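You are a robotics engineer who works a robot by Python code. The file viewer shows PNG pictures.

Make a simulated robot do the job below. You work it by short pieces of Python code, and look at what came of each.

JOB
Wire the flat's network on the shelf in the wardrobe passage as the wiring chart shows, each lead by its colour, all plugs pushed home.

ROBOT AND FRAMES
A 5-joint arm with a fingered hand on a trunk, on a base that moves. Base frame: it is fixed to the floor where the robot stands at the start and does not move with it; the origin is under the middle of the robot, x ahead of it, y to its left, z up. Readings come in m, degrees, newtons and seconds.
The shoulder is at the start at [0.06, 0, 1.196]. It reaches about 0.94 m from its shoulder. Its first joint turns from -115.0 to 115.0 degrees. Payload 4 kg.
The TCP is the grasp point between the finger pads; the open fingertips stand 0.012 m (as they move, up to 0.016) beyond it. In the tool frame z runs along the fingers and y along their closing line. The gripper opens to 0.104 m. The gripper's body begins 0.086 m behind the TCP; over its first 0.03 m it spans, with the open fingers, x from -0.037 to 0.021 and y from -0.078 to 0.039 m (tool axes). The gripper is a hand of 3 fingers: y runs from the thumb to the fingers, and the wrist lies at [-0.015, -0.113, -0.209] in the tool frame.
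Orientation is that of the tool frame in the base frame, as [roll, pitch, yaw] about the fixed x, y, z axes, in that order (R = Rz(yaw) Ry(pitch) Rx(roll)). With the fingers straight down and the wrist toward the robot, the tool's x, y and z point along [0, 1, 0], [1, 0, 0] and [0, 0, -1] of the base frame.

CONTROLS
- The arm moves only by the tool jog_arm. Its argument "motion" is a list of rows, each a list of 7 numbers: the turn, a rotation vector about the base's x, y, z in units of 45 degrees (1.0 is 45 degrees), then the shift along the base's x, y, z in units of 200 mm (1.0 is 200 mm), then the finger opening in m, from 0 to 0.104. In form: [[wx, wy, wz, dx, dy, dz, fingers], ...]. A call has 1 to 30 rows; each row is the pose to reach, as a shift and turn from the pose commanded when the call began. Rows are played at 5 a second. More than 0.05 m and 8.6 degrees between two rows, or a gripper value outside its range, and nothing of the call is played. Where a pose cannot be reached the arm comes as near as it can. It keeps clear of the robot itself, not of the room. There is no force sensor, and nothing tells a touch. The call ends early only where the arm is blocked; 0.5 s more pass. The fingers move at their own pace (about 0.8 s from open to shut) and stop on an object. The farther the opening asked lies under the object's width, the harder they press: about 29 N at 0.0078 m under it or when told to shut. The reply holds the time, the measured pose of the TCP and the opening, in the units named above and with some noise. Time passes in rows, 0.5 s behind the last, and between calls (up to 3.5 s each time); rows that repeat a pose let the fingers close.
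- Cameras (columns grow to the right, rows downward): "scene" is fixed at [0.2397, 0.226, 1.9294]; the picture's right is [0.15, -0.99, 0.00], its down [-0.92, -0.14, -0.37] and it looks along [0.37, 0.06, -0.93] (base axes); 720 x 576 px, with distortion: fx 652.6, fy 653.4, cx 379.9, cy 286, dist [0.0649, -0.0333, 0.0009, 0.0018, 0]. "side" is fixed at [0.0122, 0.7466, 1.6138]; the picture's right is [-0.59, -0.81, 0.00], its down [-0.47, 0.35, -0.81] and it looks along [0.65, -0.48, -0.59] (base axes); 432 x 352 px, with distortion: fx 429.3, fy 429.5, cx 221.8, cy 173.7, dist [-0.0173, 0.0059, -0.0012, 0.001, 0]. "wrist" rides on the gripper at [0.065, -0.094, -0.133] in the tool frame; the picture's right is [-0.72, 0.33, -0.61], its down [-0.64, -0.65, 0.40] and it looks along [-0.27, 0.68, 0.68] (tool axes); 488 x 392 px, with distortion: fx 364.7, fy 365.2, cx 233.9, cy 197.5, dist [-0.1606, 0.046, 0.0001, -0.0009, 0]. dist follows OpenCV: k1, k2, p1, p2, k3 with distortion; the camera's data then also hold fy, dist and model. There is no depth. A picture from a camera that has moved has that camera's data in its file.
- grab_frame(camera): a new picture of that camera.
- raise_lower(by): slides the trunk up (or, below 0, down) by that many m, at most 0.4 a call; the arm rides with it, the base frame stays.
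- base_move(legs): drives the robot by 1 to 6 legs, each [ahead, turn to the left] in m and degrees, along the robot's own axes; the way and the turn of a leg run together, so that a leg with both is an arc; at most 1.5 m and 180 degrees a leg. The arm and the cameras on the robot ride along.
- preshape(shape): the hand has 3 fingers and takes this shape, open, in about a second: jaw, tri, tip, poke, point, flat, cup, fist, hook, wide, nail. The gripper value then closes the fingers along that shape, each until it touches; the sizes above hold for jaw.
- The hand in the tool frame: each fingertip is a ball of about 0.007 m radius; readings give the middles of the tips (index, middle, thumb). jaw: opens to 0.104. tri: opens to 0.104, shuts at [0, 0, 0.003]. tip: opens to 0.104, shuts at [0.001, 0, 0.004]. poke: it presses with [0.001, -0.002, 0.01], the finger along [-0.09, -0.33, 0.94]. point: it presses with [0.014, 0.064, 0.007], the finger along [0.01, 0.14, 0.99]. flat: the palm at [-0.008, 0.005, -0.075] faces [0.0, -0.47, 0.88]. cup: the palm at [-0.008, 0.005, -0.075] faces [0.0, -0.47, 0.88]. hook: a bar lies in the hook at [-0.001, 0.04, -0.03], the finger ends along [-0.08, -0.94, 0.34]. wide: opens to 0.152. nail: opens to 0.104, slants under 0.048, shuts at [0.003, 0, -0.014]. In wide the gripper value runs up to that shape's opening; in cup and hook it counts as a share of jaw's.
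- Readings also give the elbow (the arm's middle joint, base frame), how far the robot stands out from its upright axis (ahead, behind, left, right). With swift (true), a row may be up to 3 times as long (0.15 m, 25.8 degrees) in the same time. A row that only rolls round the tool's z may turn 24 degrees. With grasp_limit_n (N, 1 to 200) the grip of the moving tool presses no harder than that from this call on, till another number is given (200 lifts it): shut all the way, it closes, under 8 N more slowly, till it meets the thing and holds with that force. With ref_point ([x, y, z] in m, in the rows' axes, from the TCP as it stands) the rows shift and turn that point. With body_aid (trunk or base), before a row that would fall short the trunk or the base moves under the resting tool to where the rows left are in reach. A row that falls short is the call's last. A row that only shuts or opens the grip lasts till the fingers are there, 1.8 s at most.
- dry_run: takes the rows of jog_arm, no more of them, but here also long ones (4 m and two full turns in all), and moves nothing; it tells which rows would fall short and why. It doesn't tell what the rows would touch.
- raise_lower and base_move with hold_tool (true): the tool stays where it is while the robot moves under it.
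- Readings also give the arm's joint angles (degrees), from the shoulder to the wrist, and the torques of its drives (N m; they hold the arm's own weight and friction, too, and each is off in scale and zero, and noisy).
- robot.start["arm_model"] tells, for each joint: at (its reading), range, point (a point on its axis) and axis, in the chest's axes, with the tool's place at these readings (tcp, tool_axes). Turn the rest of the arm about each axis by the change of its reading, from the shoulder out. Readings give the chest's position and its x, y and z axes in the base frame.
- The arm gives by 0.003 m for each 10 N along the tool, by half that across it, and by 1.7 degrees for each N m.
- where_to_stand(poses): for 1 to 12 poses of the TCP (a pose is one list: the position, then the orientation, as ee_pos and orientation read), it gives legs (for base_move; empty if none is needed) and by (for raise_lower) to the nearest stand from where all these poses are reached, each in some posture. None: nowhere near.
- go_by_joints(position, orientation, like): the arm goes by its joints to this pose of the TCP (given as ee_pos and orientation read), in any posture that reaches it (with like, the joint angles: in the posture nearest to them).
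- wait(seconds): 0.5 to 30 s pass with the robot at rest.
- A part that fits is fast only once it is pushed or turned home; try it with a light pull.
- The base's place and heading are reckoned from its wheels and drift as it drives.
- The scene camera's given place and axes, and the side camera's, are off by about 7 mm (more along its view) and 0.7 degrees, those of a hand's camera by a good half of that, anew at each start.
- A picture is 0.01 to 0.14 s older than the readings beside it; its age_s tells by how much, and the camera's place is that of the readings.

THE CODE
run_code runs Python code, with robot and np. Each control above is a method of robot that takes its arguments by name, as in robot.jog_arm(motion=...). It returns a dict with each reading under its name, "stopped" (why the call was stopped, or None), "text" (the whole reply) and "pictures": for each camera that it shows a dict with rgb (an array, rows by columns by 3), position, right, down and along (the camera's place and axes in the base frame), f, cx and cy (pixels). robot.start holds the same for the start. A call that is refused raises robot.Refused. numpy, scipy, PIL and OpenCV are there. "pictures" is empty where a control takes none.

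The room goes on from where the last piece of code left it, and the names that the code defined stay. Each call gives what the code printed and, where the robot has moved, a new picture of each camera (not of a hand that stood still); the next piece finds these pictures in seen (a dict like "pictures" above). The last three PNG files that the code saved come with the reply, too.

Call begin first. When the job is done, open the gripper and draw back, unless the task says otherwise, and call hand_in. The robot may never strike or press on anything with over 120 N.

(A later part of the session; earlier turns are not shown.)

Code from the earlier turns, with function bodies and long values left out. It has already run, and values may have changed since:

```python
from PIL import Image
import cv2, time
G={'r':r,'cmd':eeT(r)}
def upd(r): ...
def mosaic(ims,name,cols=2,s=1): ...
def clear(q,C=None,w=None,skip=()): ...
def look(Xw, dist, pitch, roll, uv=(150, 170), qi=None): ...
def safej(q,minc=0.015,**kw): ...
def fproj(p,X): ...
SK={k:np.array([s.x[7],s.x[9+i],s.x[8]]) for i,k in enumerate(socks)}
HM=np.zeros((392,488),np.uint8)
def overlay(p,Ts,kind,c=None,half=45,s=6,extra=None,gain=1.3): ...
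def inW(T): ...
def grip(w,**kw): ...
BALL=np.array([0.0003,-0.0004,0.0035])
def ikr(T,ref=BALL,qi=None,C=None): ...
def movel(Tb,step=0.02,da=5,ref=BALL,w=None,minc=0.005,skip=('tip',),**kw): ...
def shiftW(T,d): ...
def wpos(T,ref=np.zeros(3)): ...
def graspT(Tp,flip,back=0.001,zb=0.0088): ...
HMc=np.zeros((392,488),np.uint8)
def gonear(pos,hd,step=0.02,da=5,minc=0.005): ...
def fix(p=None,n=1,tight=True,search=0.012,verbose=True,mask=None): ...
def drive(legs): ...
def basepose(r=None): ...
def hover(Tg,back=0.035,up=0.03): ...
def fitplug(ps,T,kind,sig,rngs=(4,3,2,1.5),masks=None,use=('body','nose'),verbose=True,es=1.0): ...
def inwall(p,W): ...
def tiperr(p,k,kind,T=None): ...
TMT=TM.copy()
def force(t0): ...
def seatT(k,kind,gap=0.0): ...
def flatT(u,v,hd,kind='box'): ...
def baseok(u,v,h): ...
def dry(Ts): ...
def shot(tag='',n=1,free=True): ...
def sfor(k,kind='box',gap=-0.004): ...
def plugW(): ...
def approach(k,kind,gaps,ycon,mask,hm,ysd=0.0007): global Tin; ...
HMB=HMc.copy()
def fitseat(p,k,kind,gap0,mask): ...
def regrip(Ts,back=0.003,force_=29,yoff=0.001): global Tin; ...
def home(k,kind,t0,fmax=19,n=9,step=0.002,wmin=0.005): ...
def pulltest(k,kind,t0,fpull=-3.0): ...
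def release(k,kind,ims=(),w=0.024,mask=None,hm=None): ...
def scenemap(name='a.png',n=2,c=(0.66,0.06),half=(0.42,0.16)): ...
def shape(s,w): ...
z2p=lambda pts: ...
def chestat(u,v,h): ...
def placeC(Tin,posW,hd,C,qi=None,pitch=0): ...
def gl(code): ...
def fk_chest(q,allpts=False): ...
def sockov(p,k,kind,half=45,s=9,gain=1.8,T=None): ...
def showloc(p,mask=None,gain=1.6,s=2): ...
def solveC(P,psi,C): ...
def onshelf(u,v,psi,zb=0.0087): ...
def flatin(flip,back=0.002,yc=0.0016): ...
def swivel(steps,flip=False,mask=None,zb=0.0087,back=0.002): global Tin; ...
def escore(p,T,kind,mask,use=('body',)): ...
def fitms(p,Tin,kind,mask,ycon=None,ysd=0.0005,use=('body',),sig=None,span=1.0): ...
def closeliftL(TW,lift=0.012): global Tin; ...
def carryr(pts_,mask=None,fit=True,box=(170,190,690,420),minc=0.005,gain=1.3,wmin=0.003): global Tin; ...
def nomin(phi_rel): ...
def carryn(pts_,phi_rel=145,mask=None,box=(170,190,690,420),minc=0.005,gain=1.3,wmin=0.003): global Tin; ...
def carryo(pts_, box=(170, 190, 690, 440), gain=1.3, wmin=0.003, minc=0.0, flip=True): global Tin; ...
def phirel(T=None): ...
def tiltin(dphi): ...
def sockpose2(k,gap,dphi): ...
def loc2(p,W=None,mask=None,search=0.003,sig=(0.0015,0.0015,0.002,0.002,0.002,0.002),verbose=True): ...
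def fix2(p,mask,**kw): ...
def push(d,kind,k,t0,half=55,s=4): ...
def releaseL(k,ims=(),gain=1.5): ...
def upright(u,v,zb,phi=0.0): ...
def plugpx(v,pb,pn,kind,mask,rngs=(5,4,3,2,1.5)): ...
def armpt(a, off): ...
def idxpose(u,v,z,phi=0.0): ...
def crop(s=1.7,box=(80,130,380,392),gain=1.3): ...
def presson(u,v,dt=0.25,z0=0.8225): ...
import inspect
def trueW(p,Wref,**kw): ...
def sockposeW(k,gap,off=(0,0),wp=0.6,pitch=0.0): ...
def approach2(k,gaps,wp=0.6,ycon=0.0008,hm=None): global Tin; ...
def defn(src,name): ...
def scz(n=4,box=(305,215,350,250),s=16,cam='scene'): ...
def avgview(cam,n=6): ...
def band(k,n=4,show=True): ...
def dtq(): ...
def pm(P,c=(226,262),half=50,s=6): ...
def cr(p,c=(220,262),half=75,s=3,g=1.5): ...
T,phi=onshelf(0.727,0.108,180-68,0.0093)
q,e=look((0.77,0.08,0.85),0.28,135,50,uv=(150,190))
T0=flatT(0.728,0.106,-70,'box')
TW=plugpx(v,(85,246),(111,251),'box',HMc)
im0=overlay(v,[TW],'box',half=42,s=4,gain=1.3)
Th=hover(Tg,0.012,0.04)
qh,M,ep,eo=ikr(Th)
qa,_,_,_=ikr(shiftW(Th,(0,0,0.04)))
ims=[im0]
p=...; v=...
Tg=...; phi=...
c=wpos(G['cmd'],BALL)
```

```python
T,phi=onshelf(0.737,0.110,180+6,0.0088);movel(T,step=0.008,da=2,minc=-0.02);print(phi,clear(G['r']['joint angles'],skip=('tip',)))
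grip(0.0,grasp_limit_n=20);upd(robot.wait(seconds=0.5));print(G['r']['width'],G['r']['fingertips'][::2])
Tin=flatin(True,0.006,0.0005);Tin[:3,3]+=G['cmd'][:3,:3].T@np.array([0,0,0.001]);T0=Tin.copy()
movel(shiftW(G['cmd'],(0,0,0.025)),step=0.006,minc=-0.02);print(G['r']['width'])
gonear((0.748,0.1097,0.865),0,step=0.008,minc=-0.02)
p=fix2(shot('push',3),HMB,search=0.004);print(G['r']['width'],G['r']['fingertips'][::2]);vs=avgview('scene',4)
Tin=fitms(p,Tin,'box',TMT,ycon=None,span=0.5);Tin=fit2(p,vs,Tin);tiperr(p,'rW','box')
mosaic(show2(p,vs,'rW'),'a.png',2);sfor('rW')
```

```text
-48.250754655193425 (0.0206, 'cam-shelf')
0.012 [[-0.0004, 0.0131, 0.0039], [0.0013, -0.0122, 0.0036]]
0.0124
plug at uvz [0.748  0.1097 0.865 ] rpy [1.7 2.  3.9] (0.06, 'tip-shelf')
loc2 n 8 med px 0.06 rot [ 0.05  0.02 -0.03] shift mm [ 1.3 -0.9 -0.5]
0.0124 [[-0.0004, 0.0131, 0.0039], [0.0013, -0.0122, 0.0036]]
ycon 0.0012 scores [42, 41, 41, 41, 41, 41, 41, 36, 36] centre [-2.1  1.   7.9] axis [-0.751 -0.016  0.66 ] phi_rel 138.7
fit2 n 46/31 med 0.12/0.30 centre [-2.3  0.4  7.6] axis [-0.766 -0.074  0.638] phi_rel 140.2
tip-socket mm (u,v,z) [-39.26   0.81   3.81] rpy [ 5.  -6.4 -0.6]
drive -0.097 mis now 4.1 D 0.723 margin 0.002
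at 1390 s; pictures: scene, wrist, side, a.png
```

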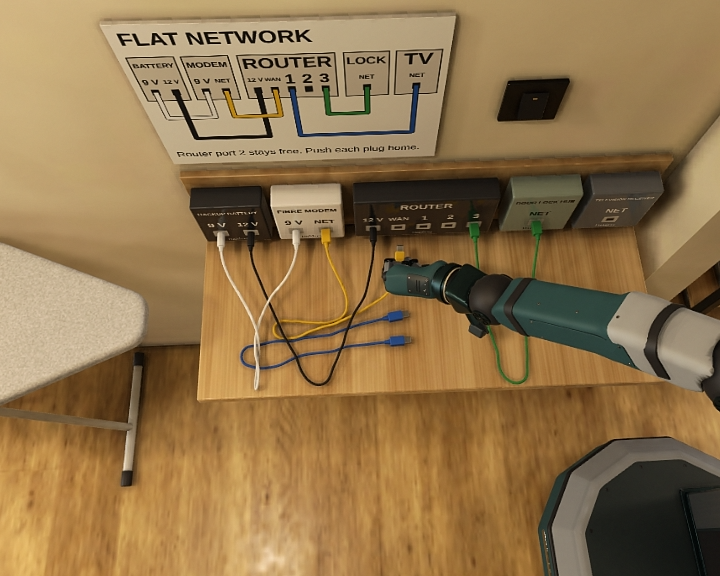

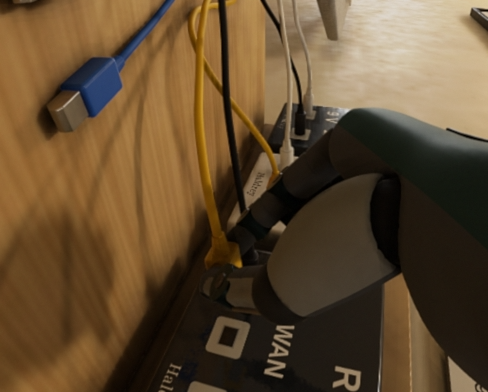

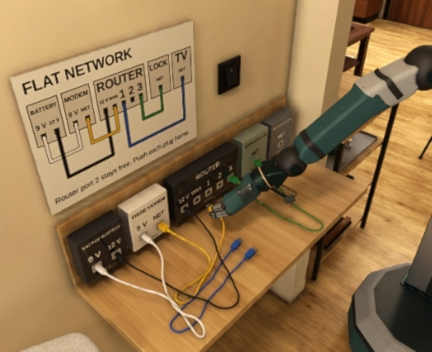

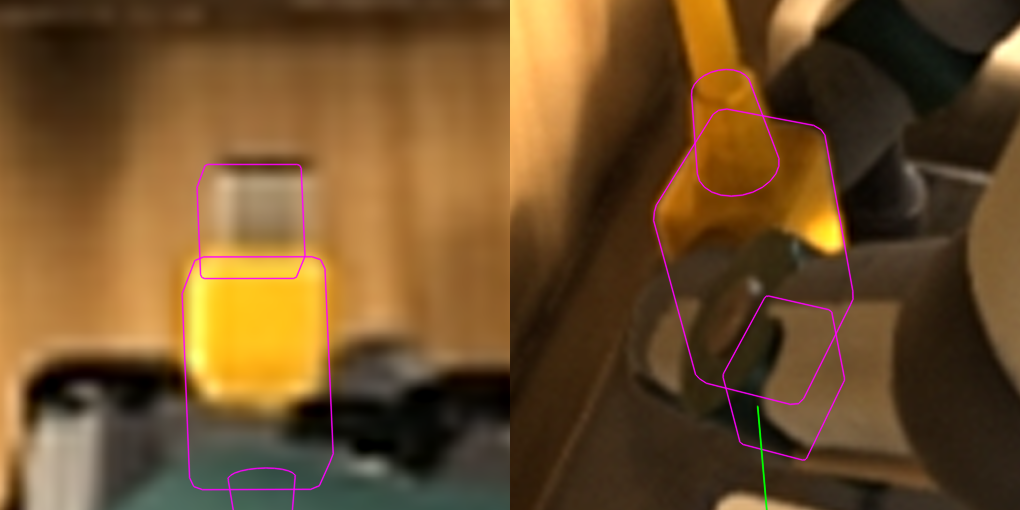

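```python
def frameoff(vs,k):
    c=fproj(vs,SK[k])[0];g=vs['rgb'].astype(float).mean(2);x,y=np.round(c).astype(int);w=g[y-4:y+5,x-8:x+9]
    lo=np.percentile(w,10);hi=np.percentile(w,85);m=((w-lo)/(hi-lo)-0.25).clip(0,None);yy,xx=np.mgrid[y-4:y+5,x-8:x+9]
    return np.array([(m*xx).sum(),(m*yy).sum()])/m.sum()-c
loop=np.array([[0,.0065,.00435],[0,-.0065,.00435],[0,-.0065,-.00435],[0,.0065,-.00435]])
for k in('rW','r1','r2','tv'):print(k,frameoff(vs,k).round(2))
mosaic([overlay(vs,[],'box',c=fproj(vs,SK[k])[0],half=12,s=16,gain=1.8,extra=[(fproj(vs,SK[k]+loop),(0,255,0))]) for k in('rW','r1','r2','tv')],'b.png',4)
gonear((0.745,0.118,0.863),0,step=0.008,minc=-0.02);drive([[-0.025,0]])
gonear((0.745,0.118,0.863),0,step=0.008,minc=-0.02);drive([[-0.025,0]])
movel(sockposeW('rW',0.035,wp=0.3),step=0.008,da=3,minc=-0.005)
p=fix2(shot('push',3),HMB,search=0.006,sig=(0.0015,0.0015,0.006,0.004,0.004,0.002));print(G['r']['width'],G['r']['fingertips'][::2]);vs=avgview('scene',4)
Tin=fit2(p,vs,Tin);tiperr(p,'rW','box')
mosaic(show2(p,vs,'rW'),'a.png',2);sfor('rW')
```

```text
rW [ 0.17 -0.05]
r1 [ 0.32 -0.16]
r2 [ 0.05 -0.24]
tv [0.48 0.11]
plug at uvz [0.745 0.118 0.863] rpy [-0.5 -0.6 -0.8] (0.0578, 'tip-shelf')
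base [ 0.2334 -0.5634 91.1428]
plug at uvz [0.745 0.118 0.863] rpy [-0.1 -0.1 -0.2] (0.0577, 'tip-shelf')
base [ 0.2329 -0.5896 91.1553]
loc2 n 8 med px 0.05 rot [-0.05 -0.03  0.12] shift mm [0.4 0.7 0.5]
0.0094 [[0.0008, 0.0131, 0.0042], [0.0014, -0.0125, 0.0038]]
fit2 n 47/31 med 0.14/0.18 centre [-2.5 -0.4  7.9] axis [-0.776 -0.024  0.631] phi_rel 140.9
tip-socket mm (u,v,z) [-34.91  -0.45  -0.33] rpy [ 0.2 -0.3  2.8]
drive 0.015 mis now -0.6 D 0.679 margin 0.005
at 1398 s; pictures: scene, wrist, side, b.png, a.png
```

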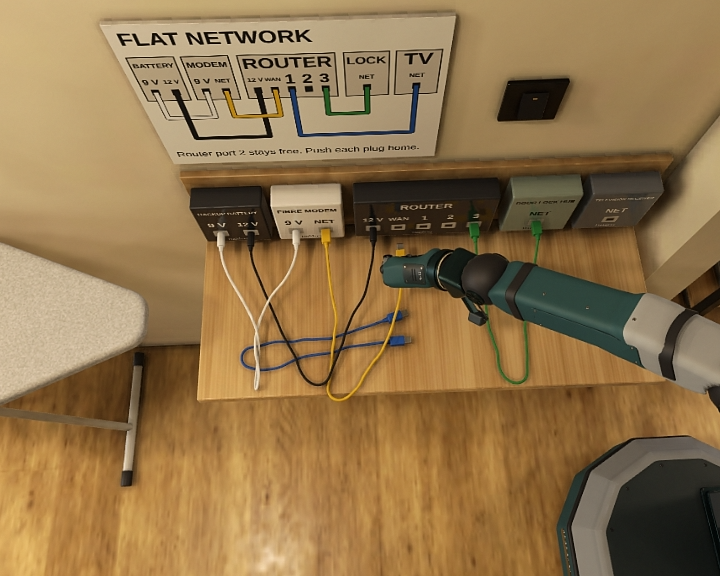

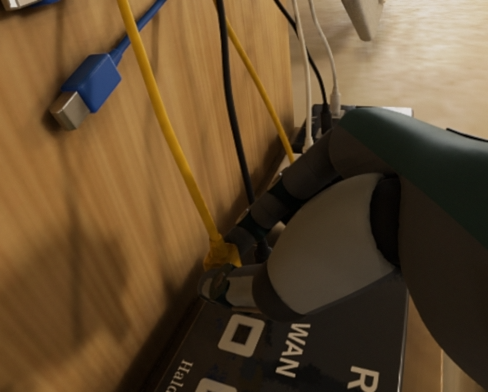

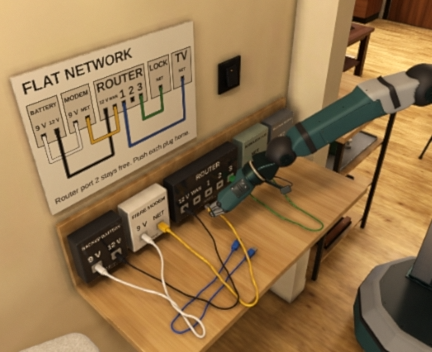

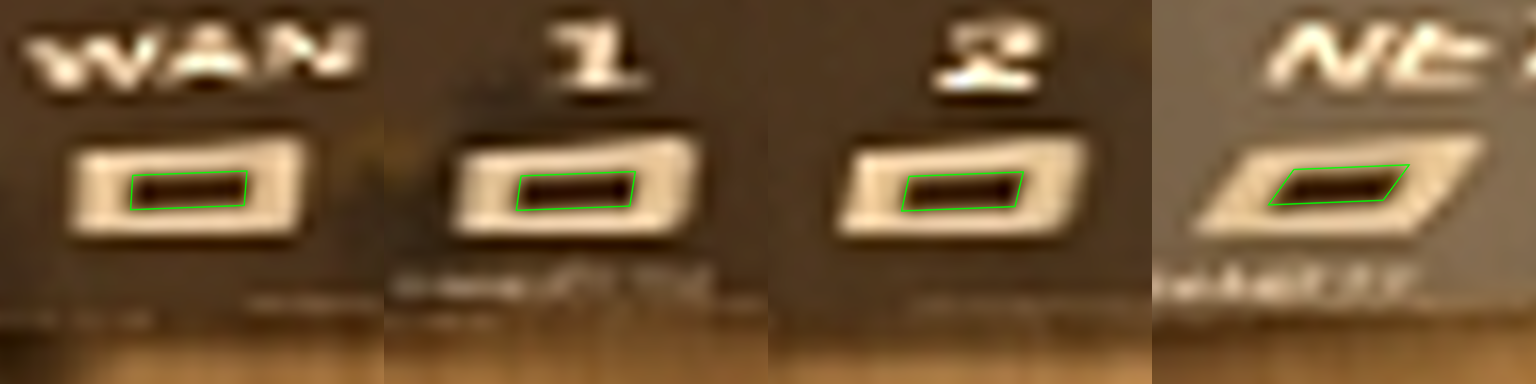

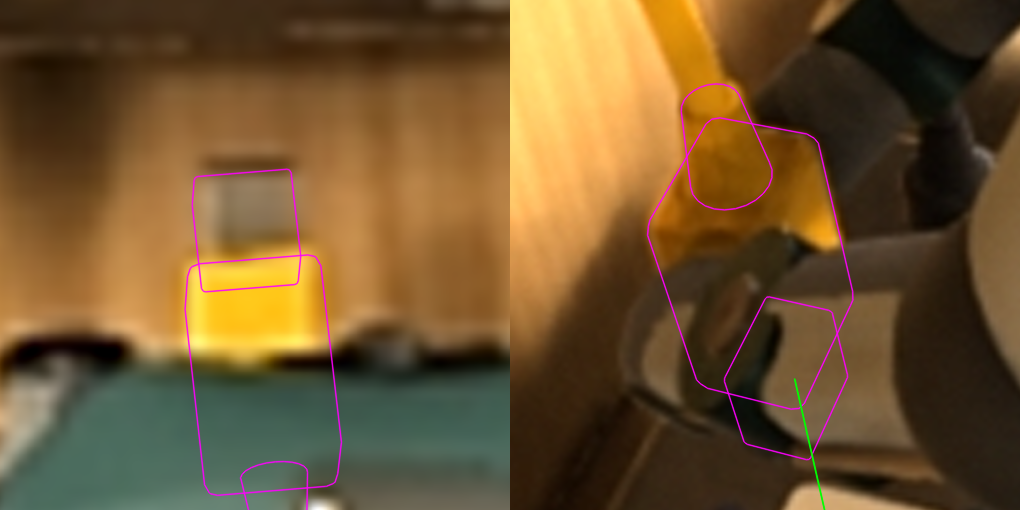

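```python
ims=approach3('rW',(0.022,0.012,0.005),wp=0.5,ws=1.3);mosaic([ims[i] for i in(0,2,4,1,3,5)],'a.png',3)
```

```text
loc2 n 7 med px 0.05 rot [-0.06 -0.02  0.01] shift mm [-0.4 -0.4 -0.1]
fit2 n 56/30 med 0.15/0.14 centre [-2.8  0.   8.6] axis [-0.795 -0.071  0.603] phi_rel 142.8
tip-socket mm (u,v,z) [-20.94  -0.26   0.66] rpy [ 0.7 -0.3 -2. ]
loc2 n 9 med px 0.04 rot [ 0.09  0.03 -0.02] shift mm [-0.  -0.2  0.3]
fit2 n 58/31 med 0.17/0.29 centre [-2.7  0.   8.6] axis [-0.785 -0.072  0.615] phi_rel 141.9
tip-socket mm (u,v,z) [-12.05   0.08  -0.87] rpy [ 0.2 -1.1 -0.7]
loc2 n 9 med px 0.04 rot [-0.05 -0.02  0.02] shift mm [ 0.5  0.7 -0.2]
fit2 n 58/31 med 0.14/0.08 centre [-2.8 -0.   8.5] axis [-0.795 -0.077  0.602] phi_rel 142.9
tip-socket mm (u,v,z) [-5.47 -0.85  0.73] rpy [-0.3 -2.4 -0.8]
w 0.0094 [39.8, 77.4, 0.0, 35.6, 0.0, 18.4, -57.2]
at 1402 s; pictures: scene, wrist, side, a.png
```

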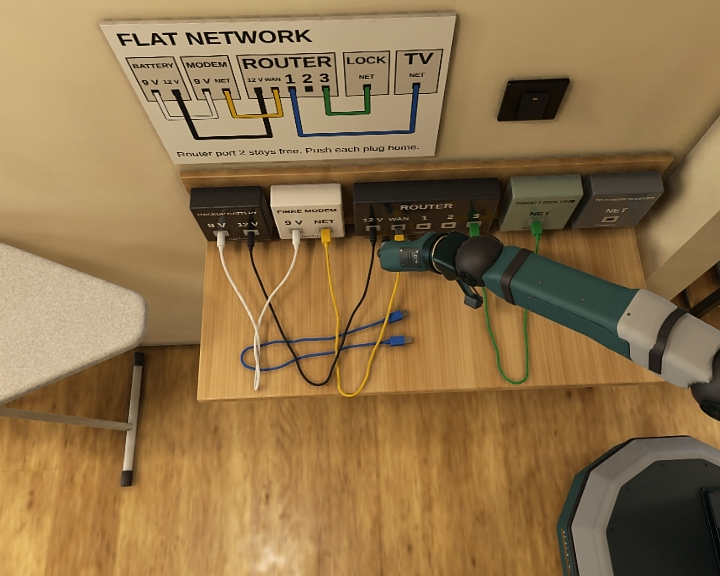

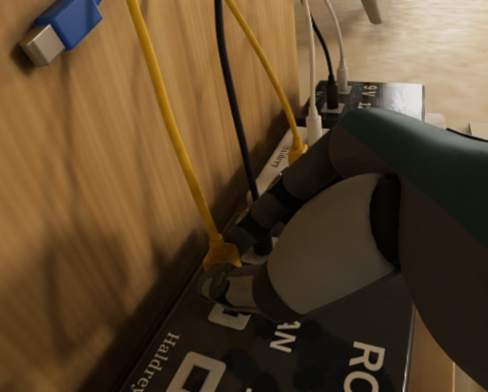

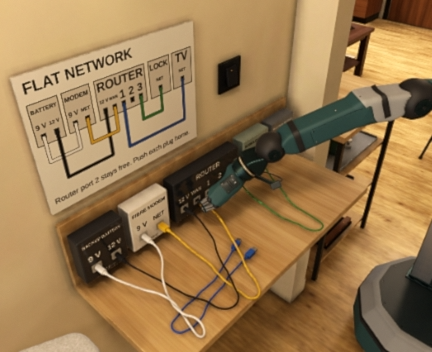

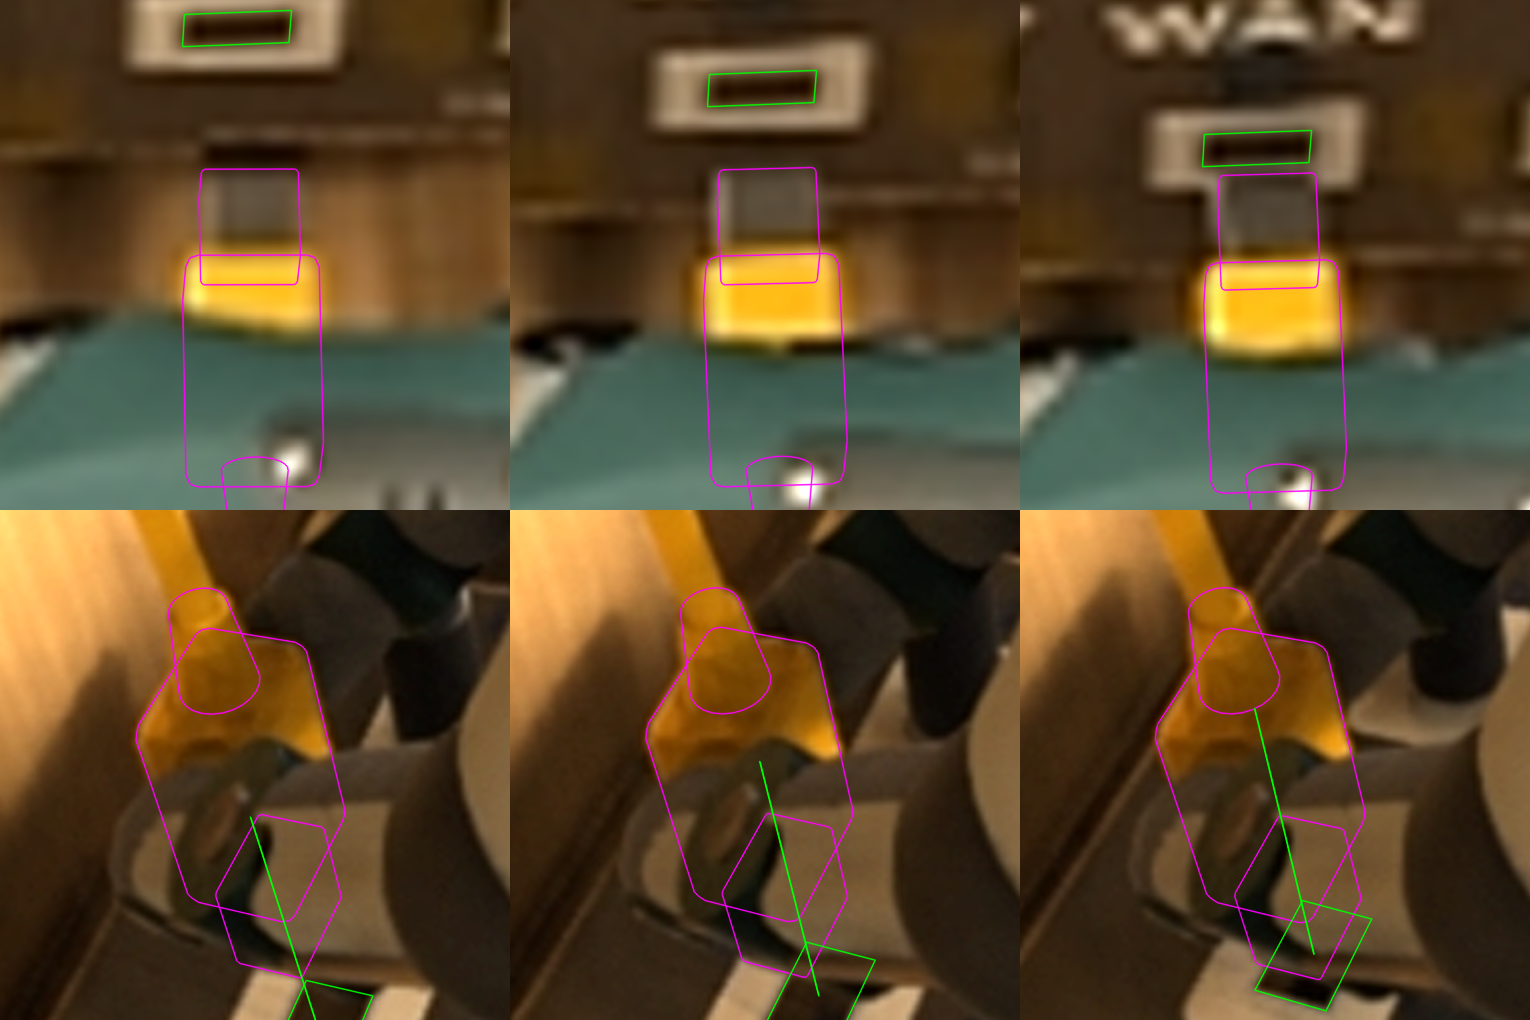

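```python
movel(shiftW(G['cmd'],(0.003,0.0007,-0.0004)),step=0.003,minc=-0.02);upd(robot.wait(seconds=0.5));t0=list(G['r']['joint torques']);ims=[]
for i in range(7):
    p,im=push((0.0016,0,0),'box','rW',t0,half=42,s=6);v,a,b=band('rW',2,False);ims.append(b)
    if G['F'][0]>3.5 or G['r']['width']<0.006:break
mosaic(ims+[im],'a.png',3)
```

```text
cmd tip [-0.9 -0.2  0.4] seen hand tip [-0.5  0.3  1.1] F [ 0.3  0.6 -0.7] w 0.0103
cmd tip [ 0.7 -0.2  0.4] seen hand tip [1.3 0.7 1.2] F [ 0.   1.  -0.3] w 0.0104
cmd tip [ 2.3 -0.3  0.4] seen hand tip [2.1 0.6 1.1] F [1.1 0.5 0.1] w 0.0104
cmd tip [ 3.9 -0.3  0.4] seen hand tip [ 5.3 -0.   1.9] F [-0.   2.  -2.4] w 0.0101
cmd tip [ 5.5 -0.3  0.4] seen hand tip [5.9 0.2 2.1] F [ 1.7  1.  -0.5] w 0.0102
cmd tip [ 7.1 -0.3  0.5] seen hand tip [6.5 0.9 1.1] F [2.1 0.2 0.7] w 0.0106
cmd tip [ 8.7 -0.4  0.5] seen hand tip [7.5 0.7 1.1] F [ 4.2 -0.3  0.1] w 0.0106
at 1412 s; pictures: scene, wrist, side, a.png
```

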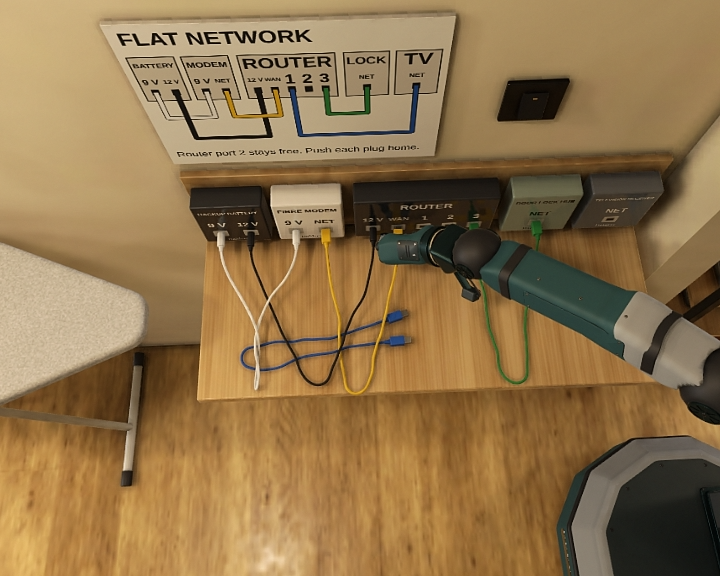

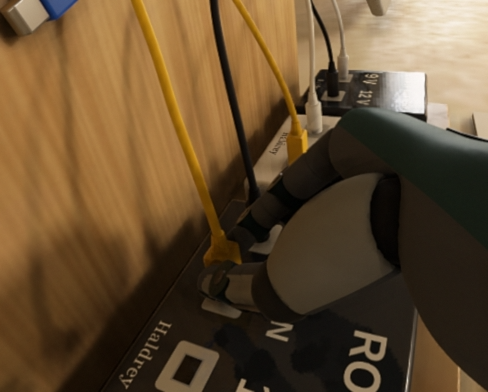

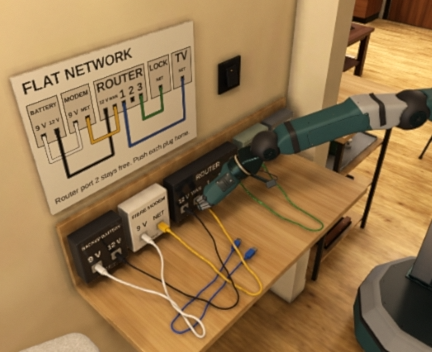

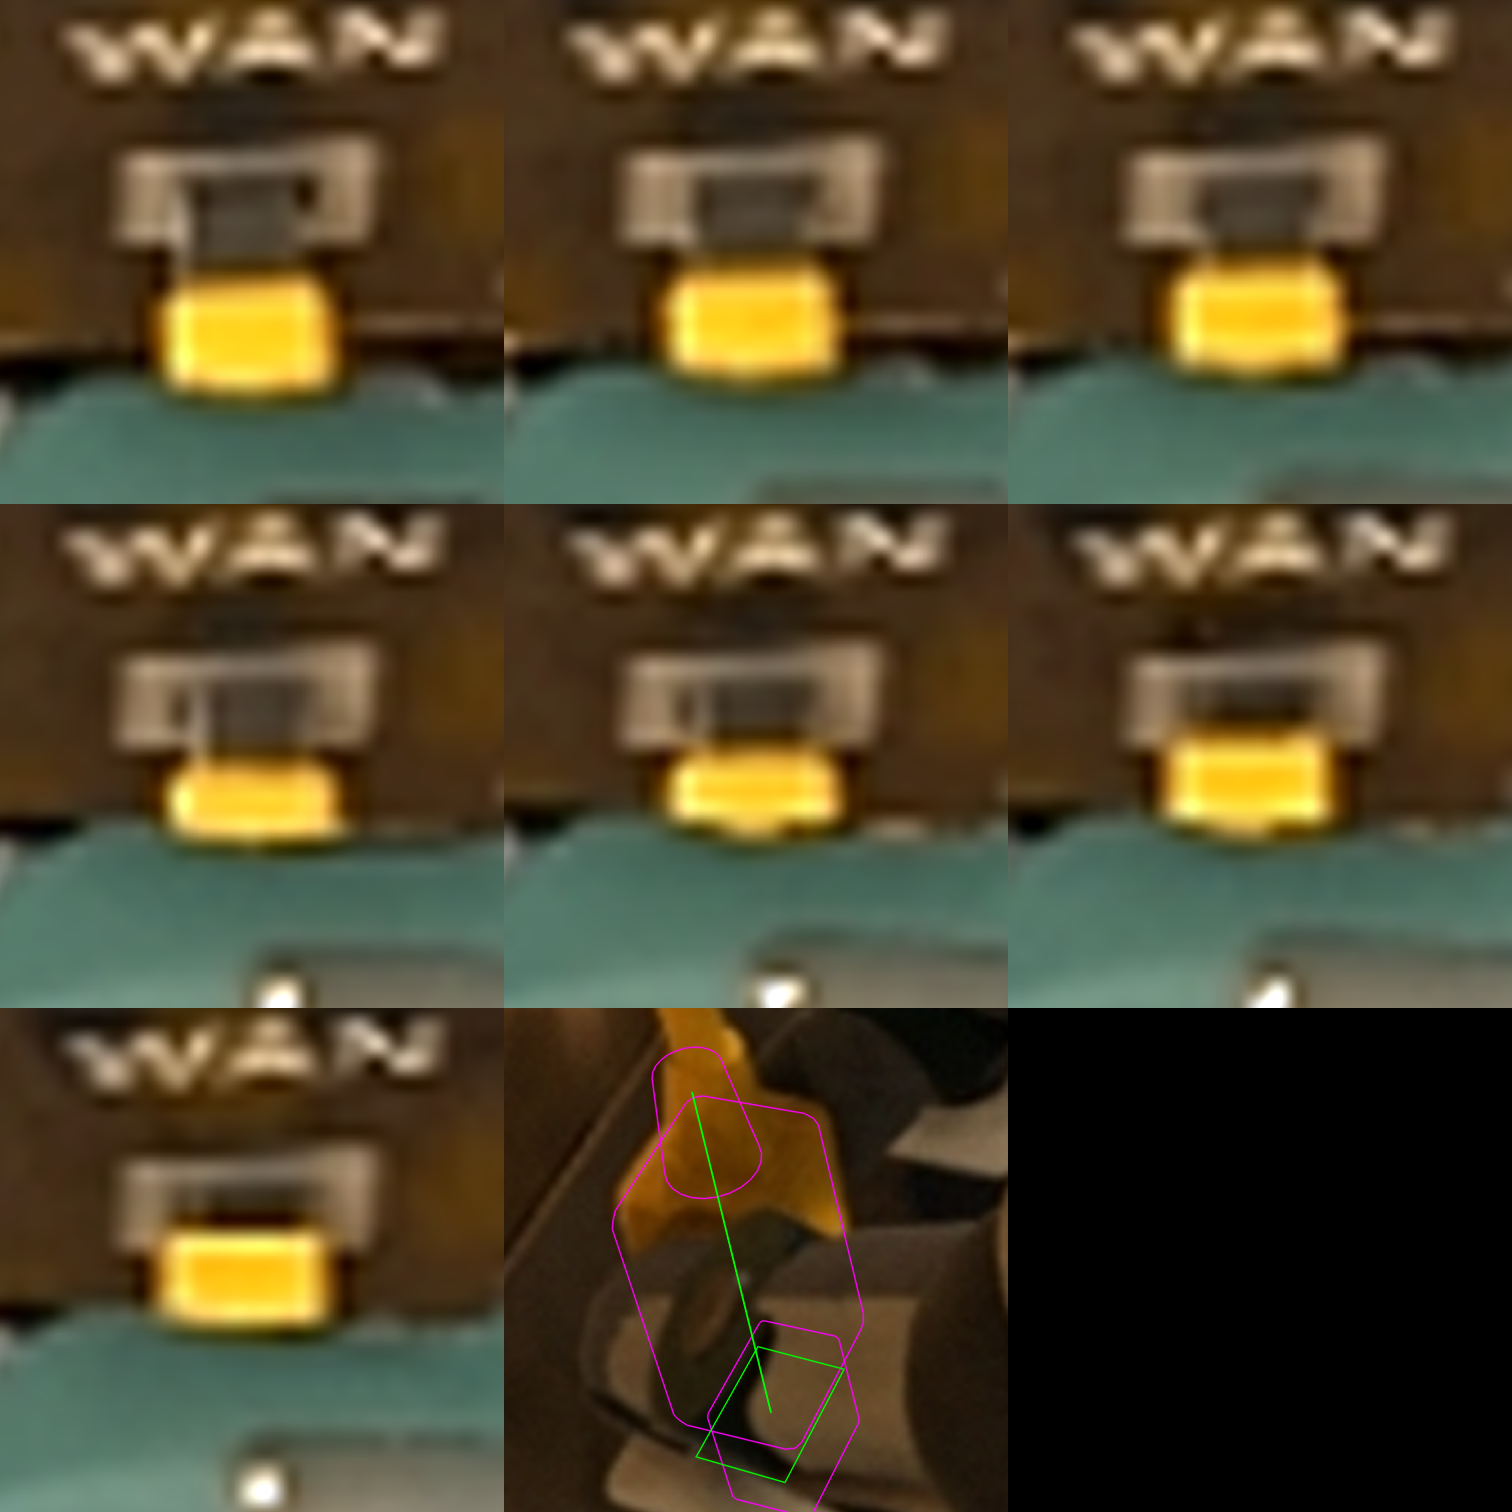

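```python
print(G['r']['joint angles'],clear(G['r']['joint angles'],skip=('tip',)))
grip(0.0,grasp_limit_n=29);print(G['r']['width'],force(t0));print(home2('rW',t0));print(G['r']['joint angles'])
```

```text
[40.5, 82.7, 0.0, 25.2, 0.0, 23.6, -57.6] (0.0355, 'thumb-boxes')
0.0101 [4.2 0.2 0.5]
cmd tip [10.3 -0.4  0.3] seen hand tip [8.3 0.7 1.2] F [6.7 1.  0.6] w 0.0094
cmd tip [11.9 -0.4  0.1] seen hand tip [8.9 1.  1.1] F [7.9 1.4 0.4] w 0.0094
cmd tip [13.5 -0.5  0. ] seen hand tip [9.6 1.4 1.4] F [11.4  1.7  0.7] w 0.0093
cmd tip [15.1 -0.5 -0. ] seen hand tip [11.3  1.1  1.2] F [11.7  3.4  1. ] w 0.0089
cmd tip [16.7 -0.5 -0.1] seen hand tip [11.7  1.5  1.3] F [14.9  4.5  0.3] w 0.009
cmd tip [18.3 -0.5 -0.1] seen hand tip [14.3  1.1  1.7] F [10.8  2.8 -0.4] w 0.009
cmd tip [19.9 -0.5 -0.2] seen hand tip [14.8  1.4  1.9] F [13.4  2.9 -0.9] w 0.0097
True
[40.8, 84.6, 0.0, 22.3, 0.0, 23.1, -58.2]
at 1420 s; pictures: scene, wrist, side, a.png
```

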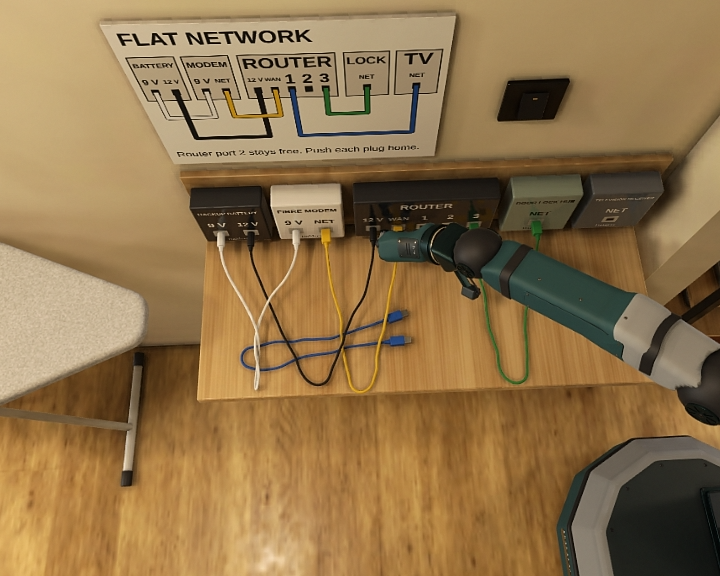

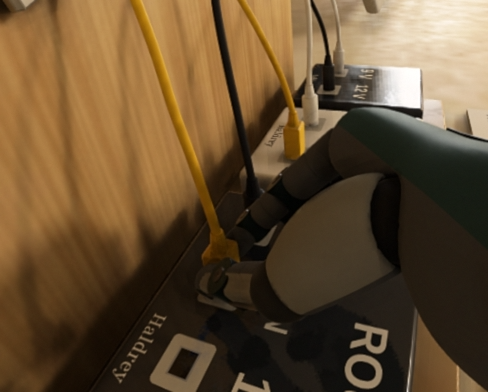

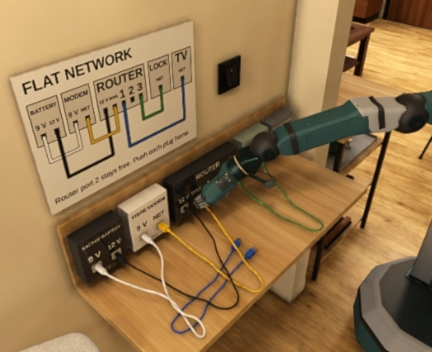

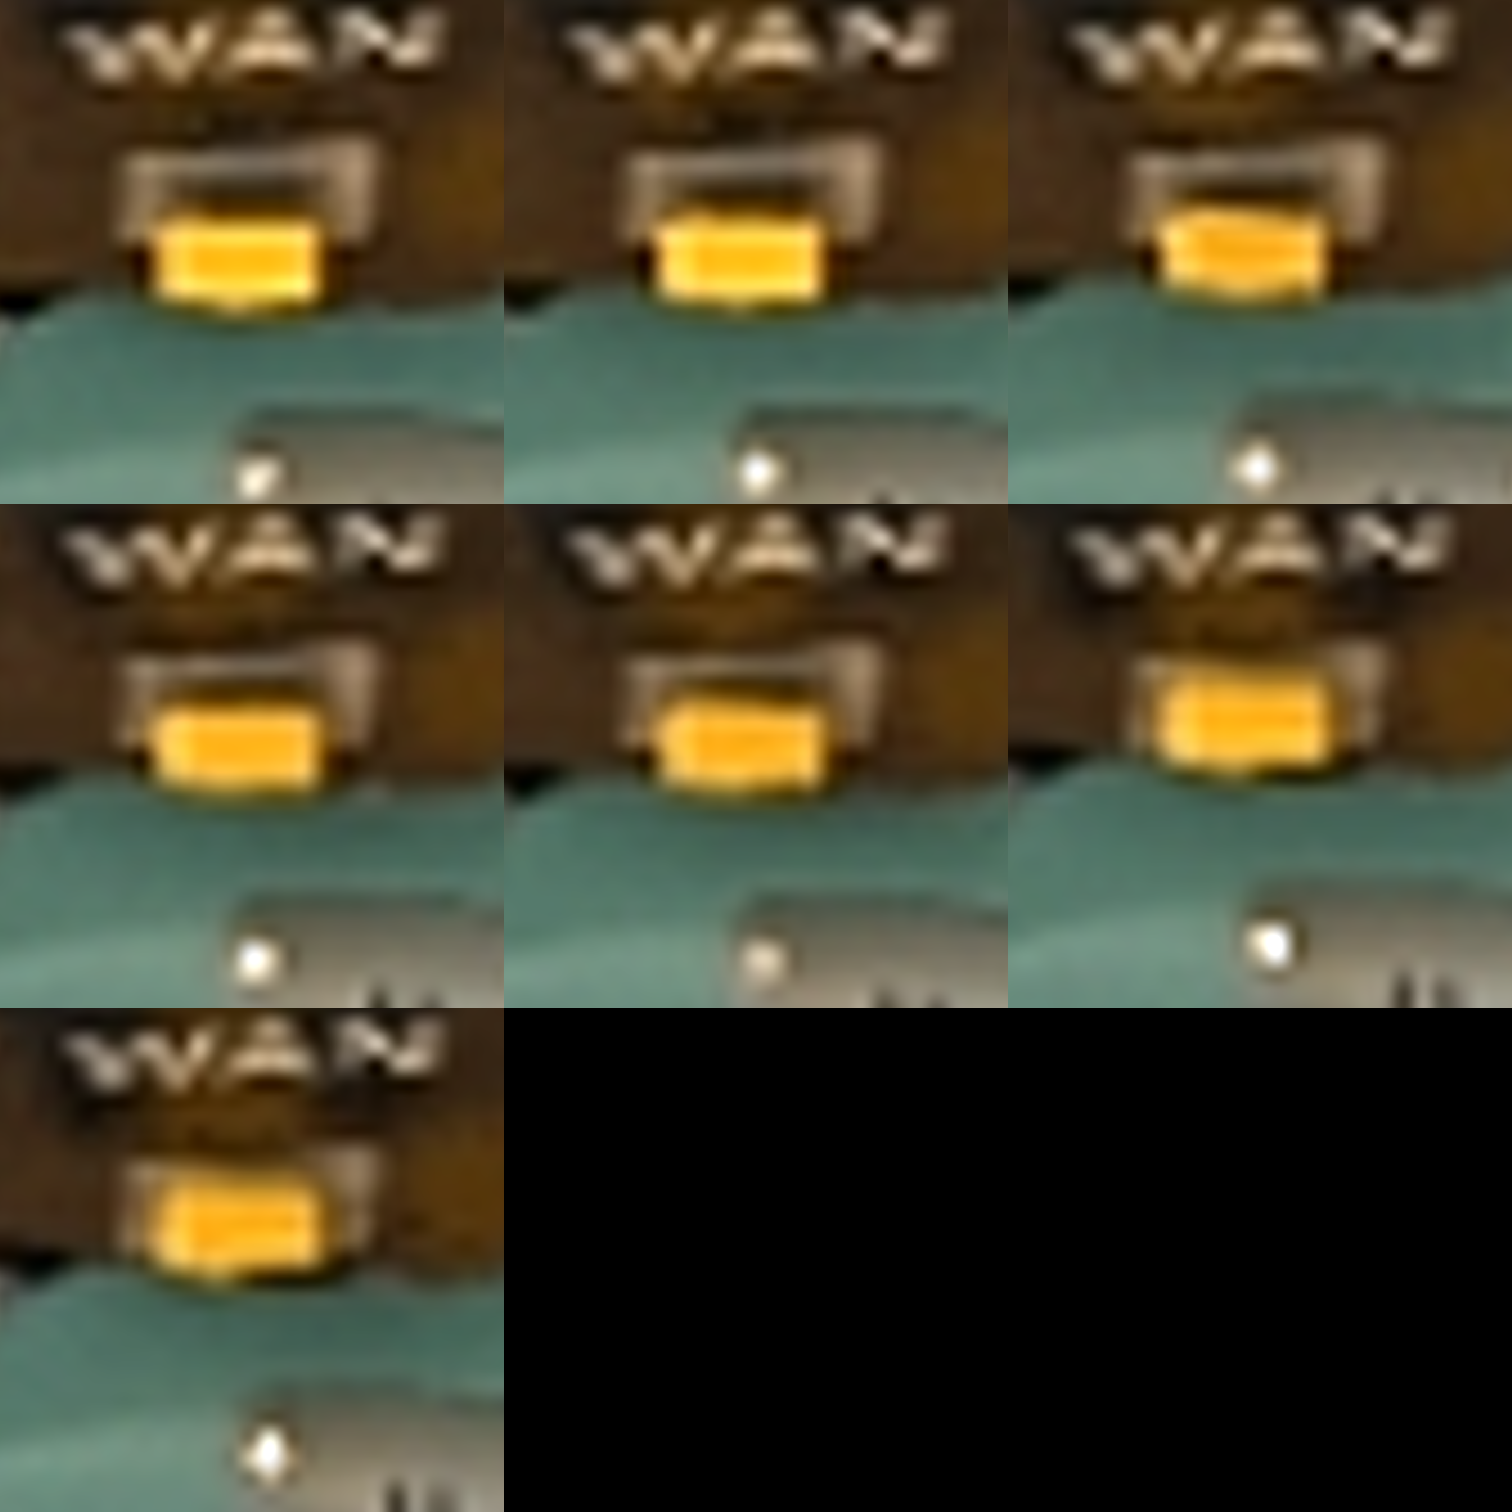

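```python
push((0.0008,-0.001,0),'box','rW',t0)
ims=pulltest('rW','box',t0,-3.0);v,a,b=band('rW',2,False)
defn(inspect.getsource(releaseB).replace('grip(0.024)','grip(0.021)'),'relB2')
releaseB('rW',ims+[cv2.resize(b,(450,450))])
```

```text
cmd tip [20.7 -1.5 -0.1] seen hand tip [15.2  1.3  2.1] F [15.6  2.9 -1.1] w 0.0097
cmd tip [13.7 -1.4 -0.2] seen hand tip [13.4 -0.2  1.4] F [ 1.9 -0.8  0.3] w 0.0097
cmd tip [12.5 -1.4 -0.2] seen hand tip [13.  -0.9  1.1] F [ 0.9 -0.2  0.9] w 0.0105
cmd tip [11.3 -1.4 -0.2] seen hand tip [12.3 -1.1  0.9] F [-2.6  0.3 -0.9] w 0.0106
cmd tip [10.1 -1.4 -0.3] seen hand tip [12.2 -1.2  1. ] F [-4.9  1.  -1.3] w 0.0087
loc2 n 14 med px 0.05 rot [-0.1   0.07 -0.06] shift mm [-0.5 -0.3 -0.7]
fit n 36 med px 0.10 d deg [-0.  -0.4 -0.4] mm [-1.05  0.16  0.15]
gap mm 1.05 off [0.1 0.3] rpy [-0.  -0.4 -0.4]
at 1431 s; pictures: scene, wrist, side, a.png
```

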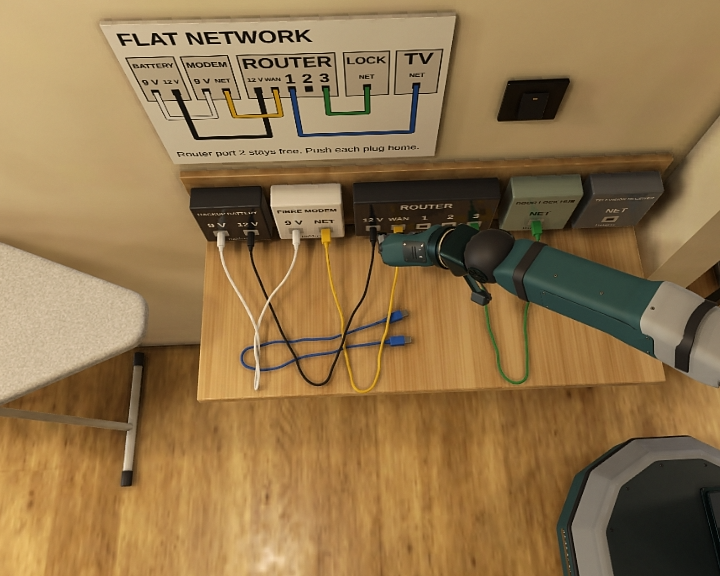

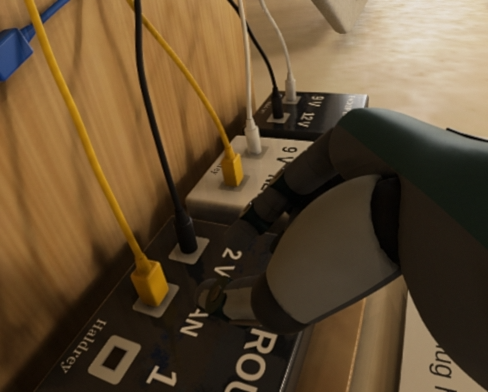

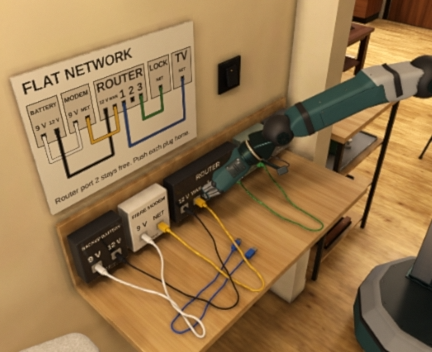

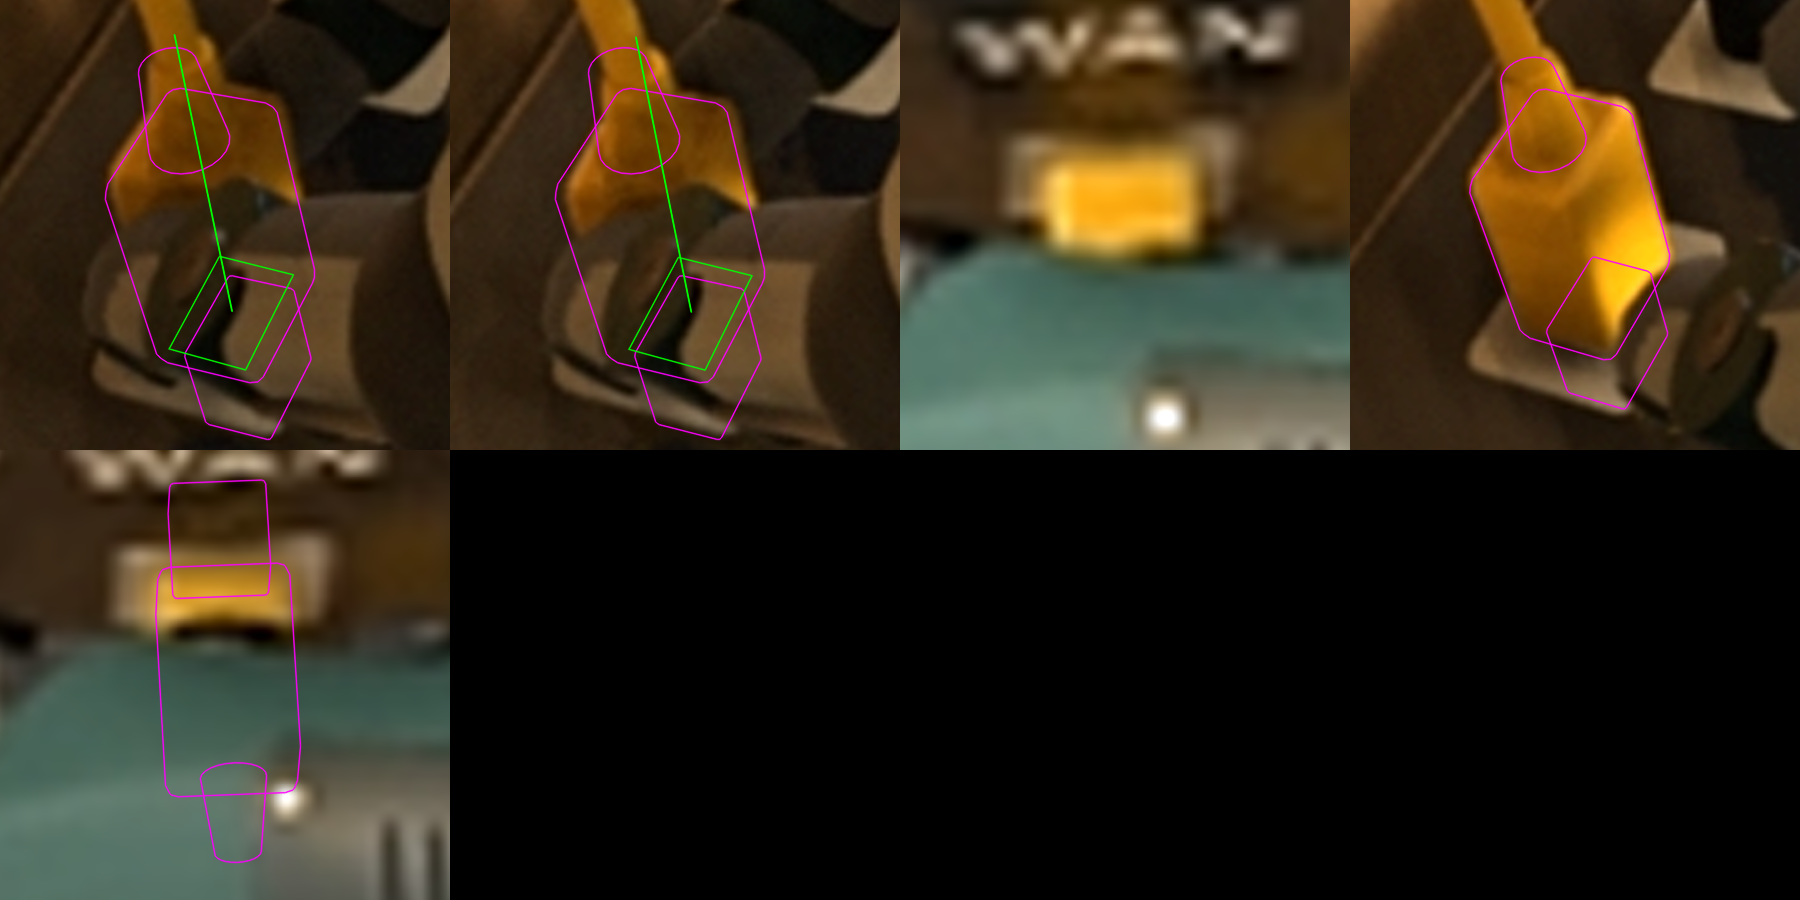

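```python
movel(shiftW(G['cmd'],(-0.04,-0.03,0.04)),step=0.015,minc=0.0)
q,e=look((0.76,0.10,0.85),0.27,135,60,uv=(130,190));print(q.round(1),clear(q));safej(q,0.02)
p=fix(n=3,mask=HMc|HM,tight=False);v=inwall(p,G['W']);print(basepose())
Ts=fitseat(p,'rW','box',0.0,HMc)
vs=scenemap('a.png')
Image.fromarray(cv2.resize(p['rgb'],None,fx=2.5,fy=2.5,interpolation=cv2.INTER_CUBIC)).save('b.png')
mosaic([overlay(v,[seatT('rW','box'),Ts],'box',half=35,s=8,gain=1.8),overlay(vs,[seatT('rW','box')],'box',half=20,s=14,gain=1.4),overlay(vs,[seatT('r3','box')],'box',half=20,s=14,gain=1.4)],'c.png',3)
```

```text
[46.  51.   0.  87.3  0.  -3.2 60. ] (0.0562, 'finger-boxes')
loc n 10 rms px 0.08 rot [ 0.21 -0.08 -0.14] shift mm [-0.2 -1.2 -0.7] 
(np.float64(0.2345410700077742), np.float64(-0.5887851668752486), np.float64(91.22531419727135))
fit n 58 med px 0.12 d deg [-0.1  0.1  0.1] mm [-0.77  0.22  0.18]
gap mm 0.77 off [0.2 0.2] rpy [-0.1  0.1  0.1]
at 1437 s; pictures: scene, wrist, side, a.png, b.png, c.png
```

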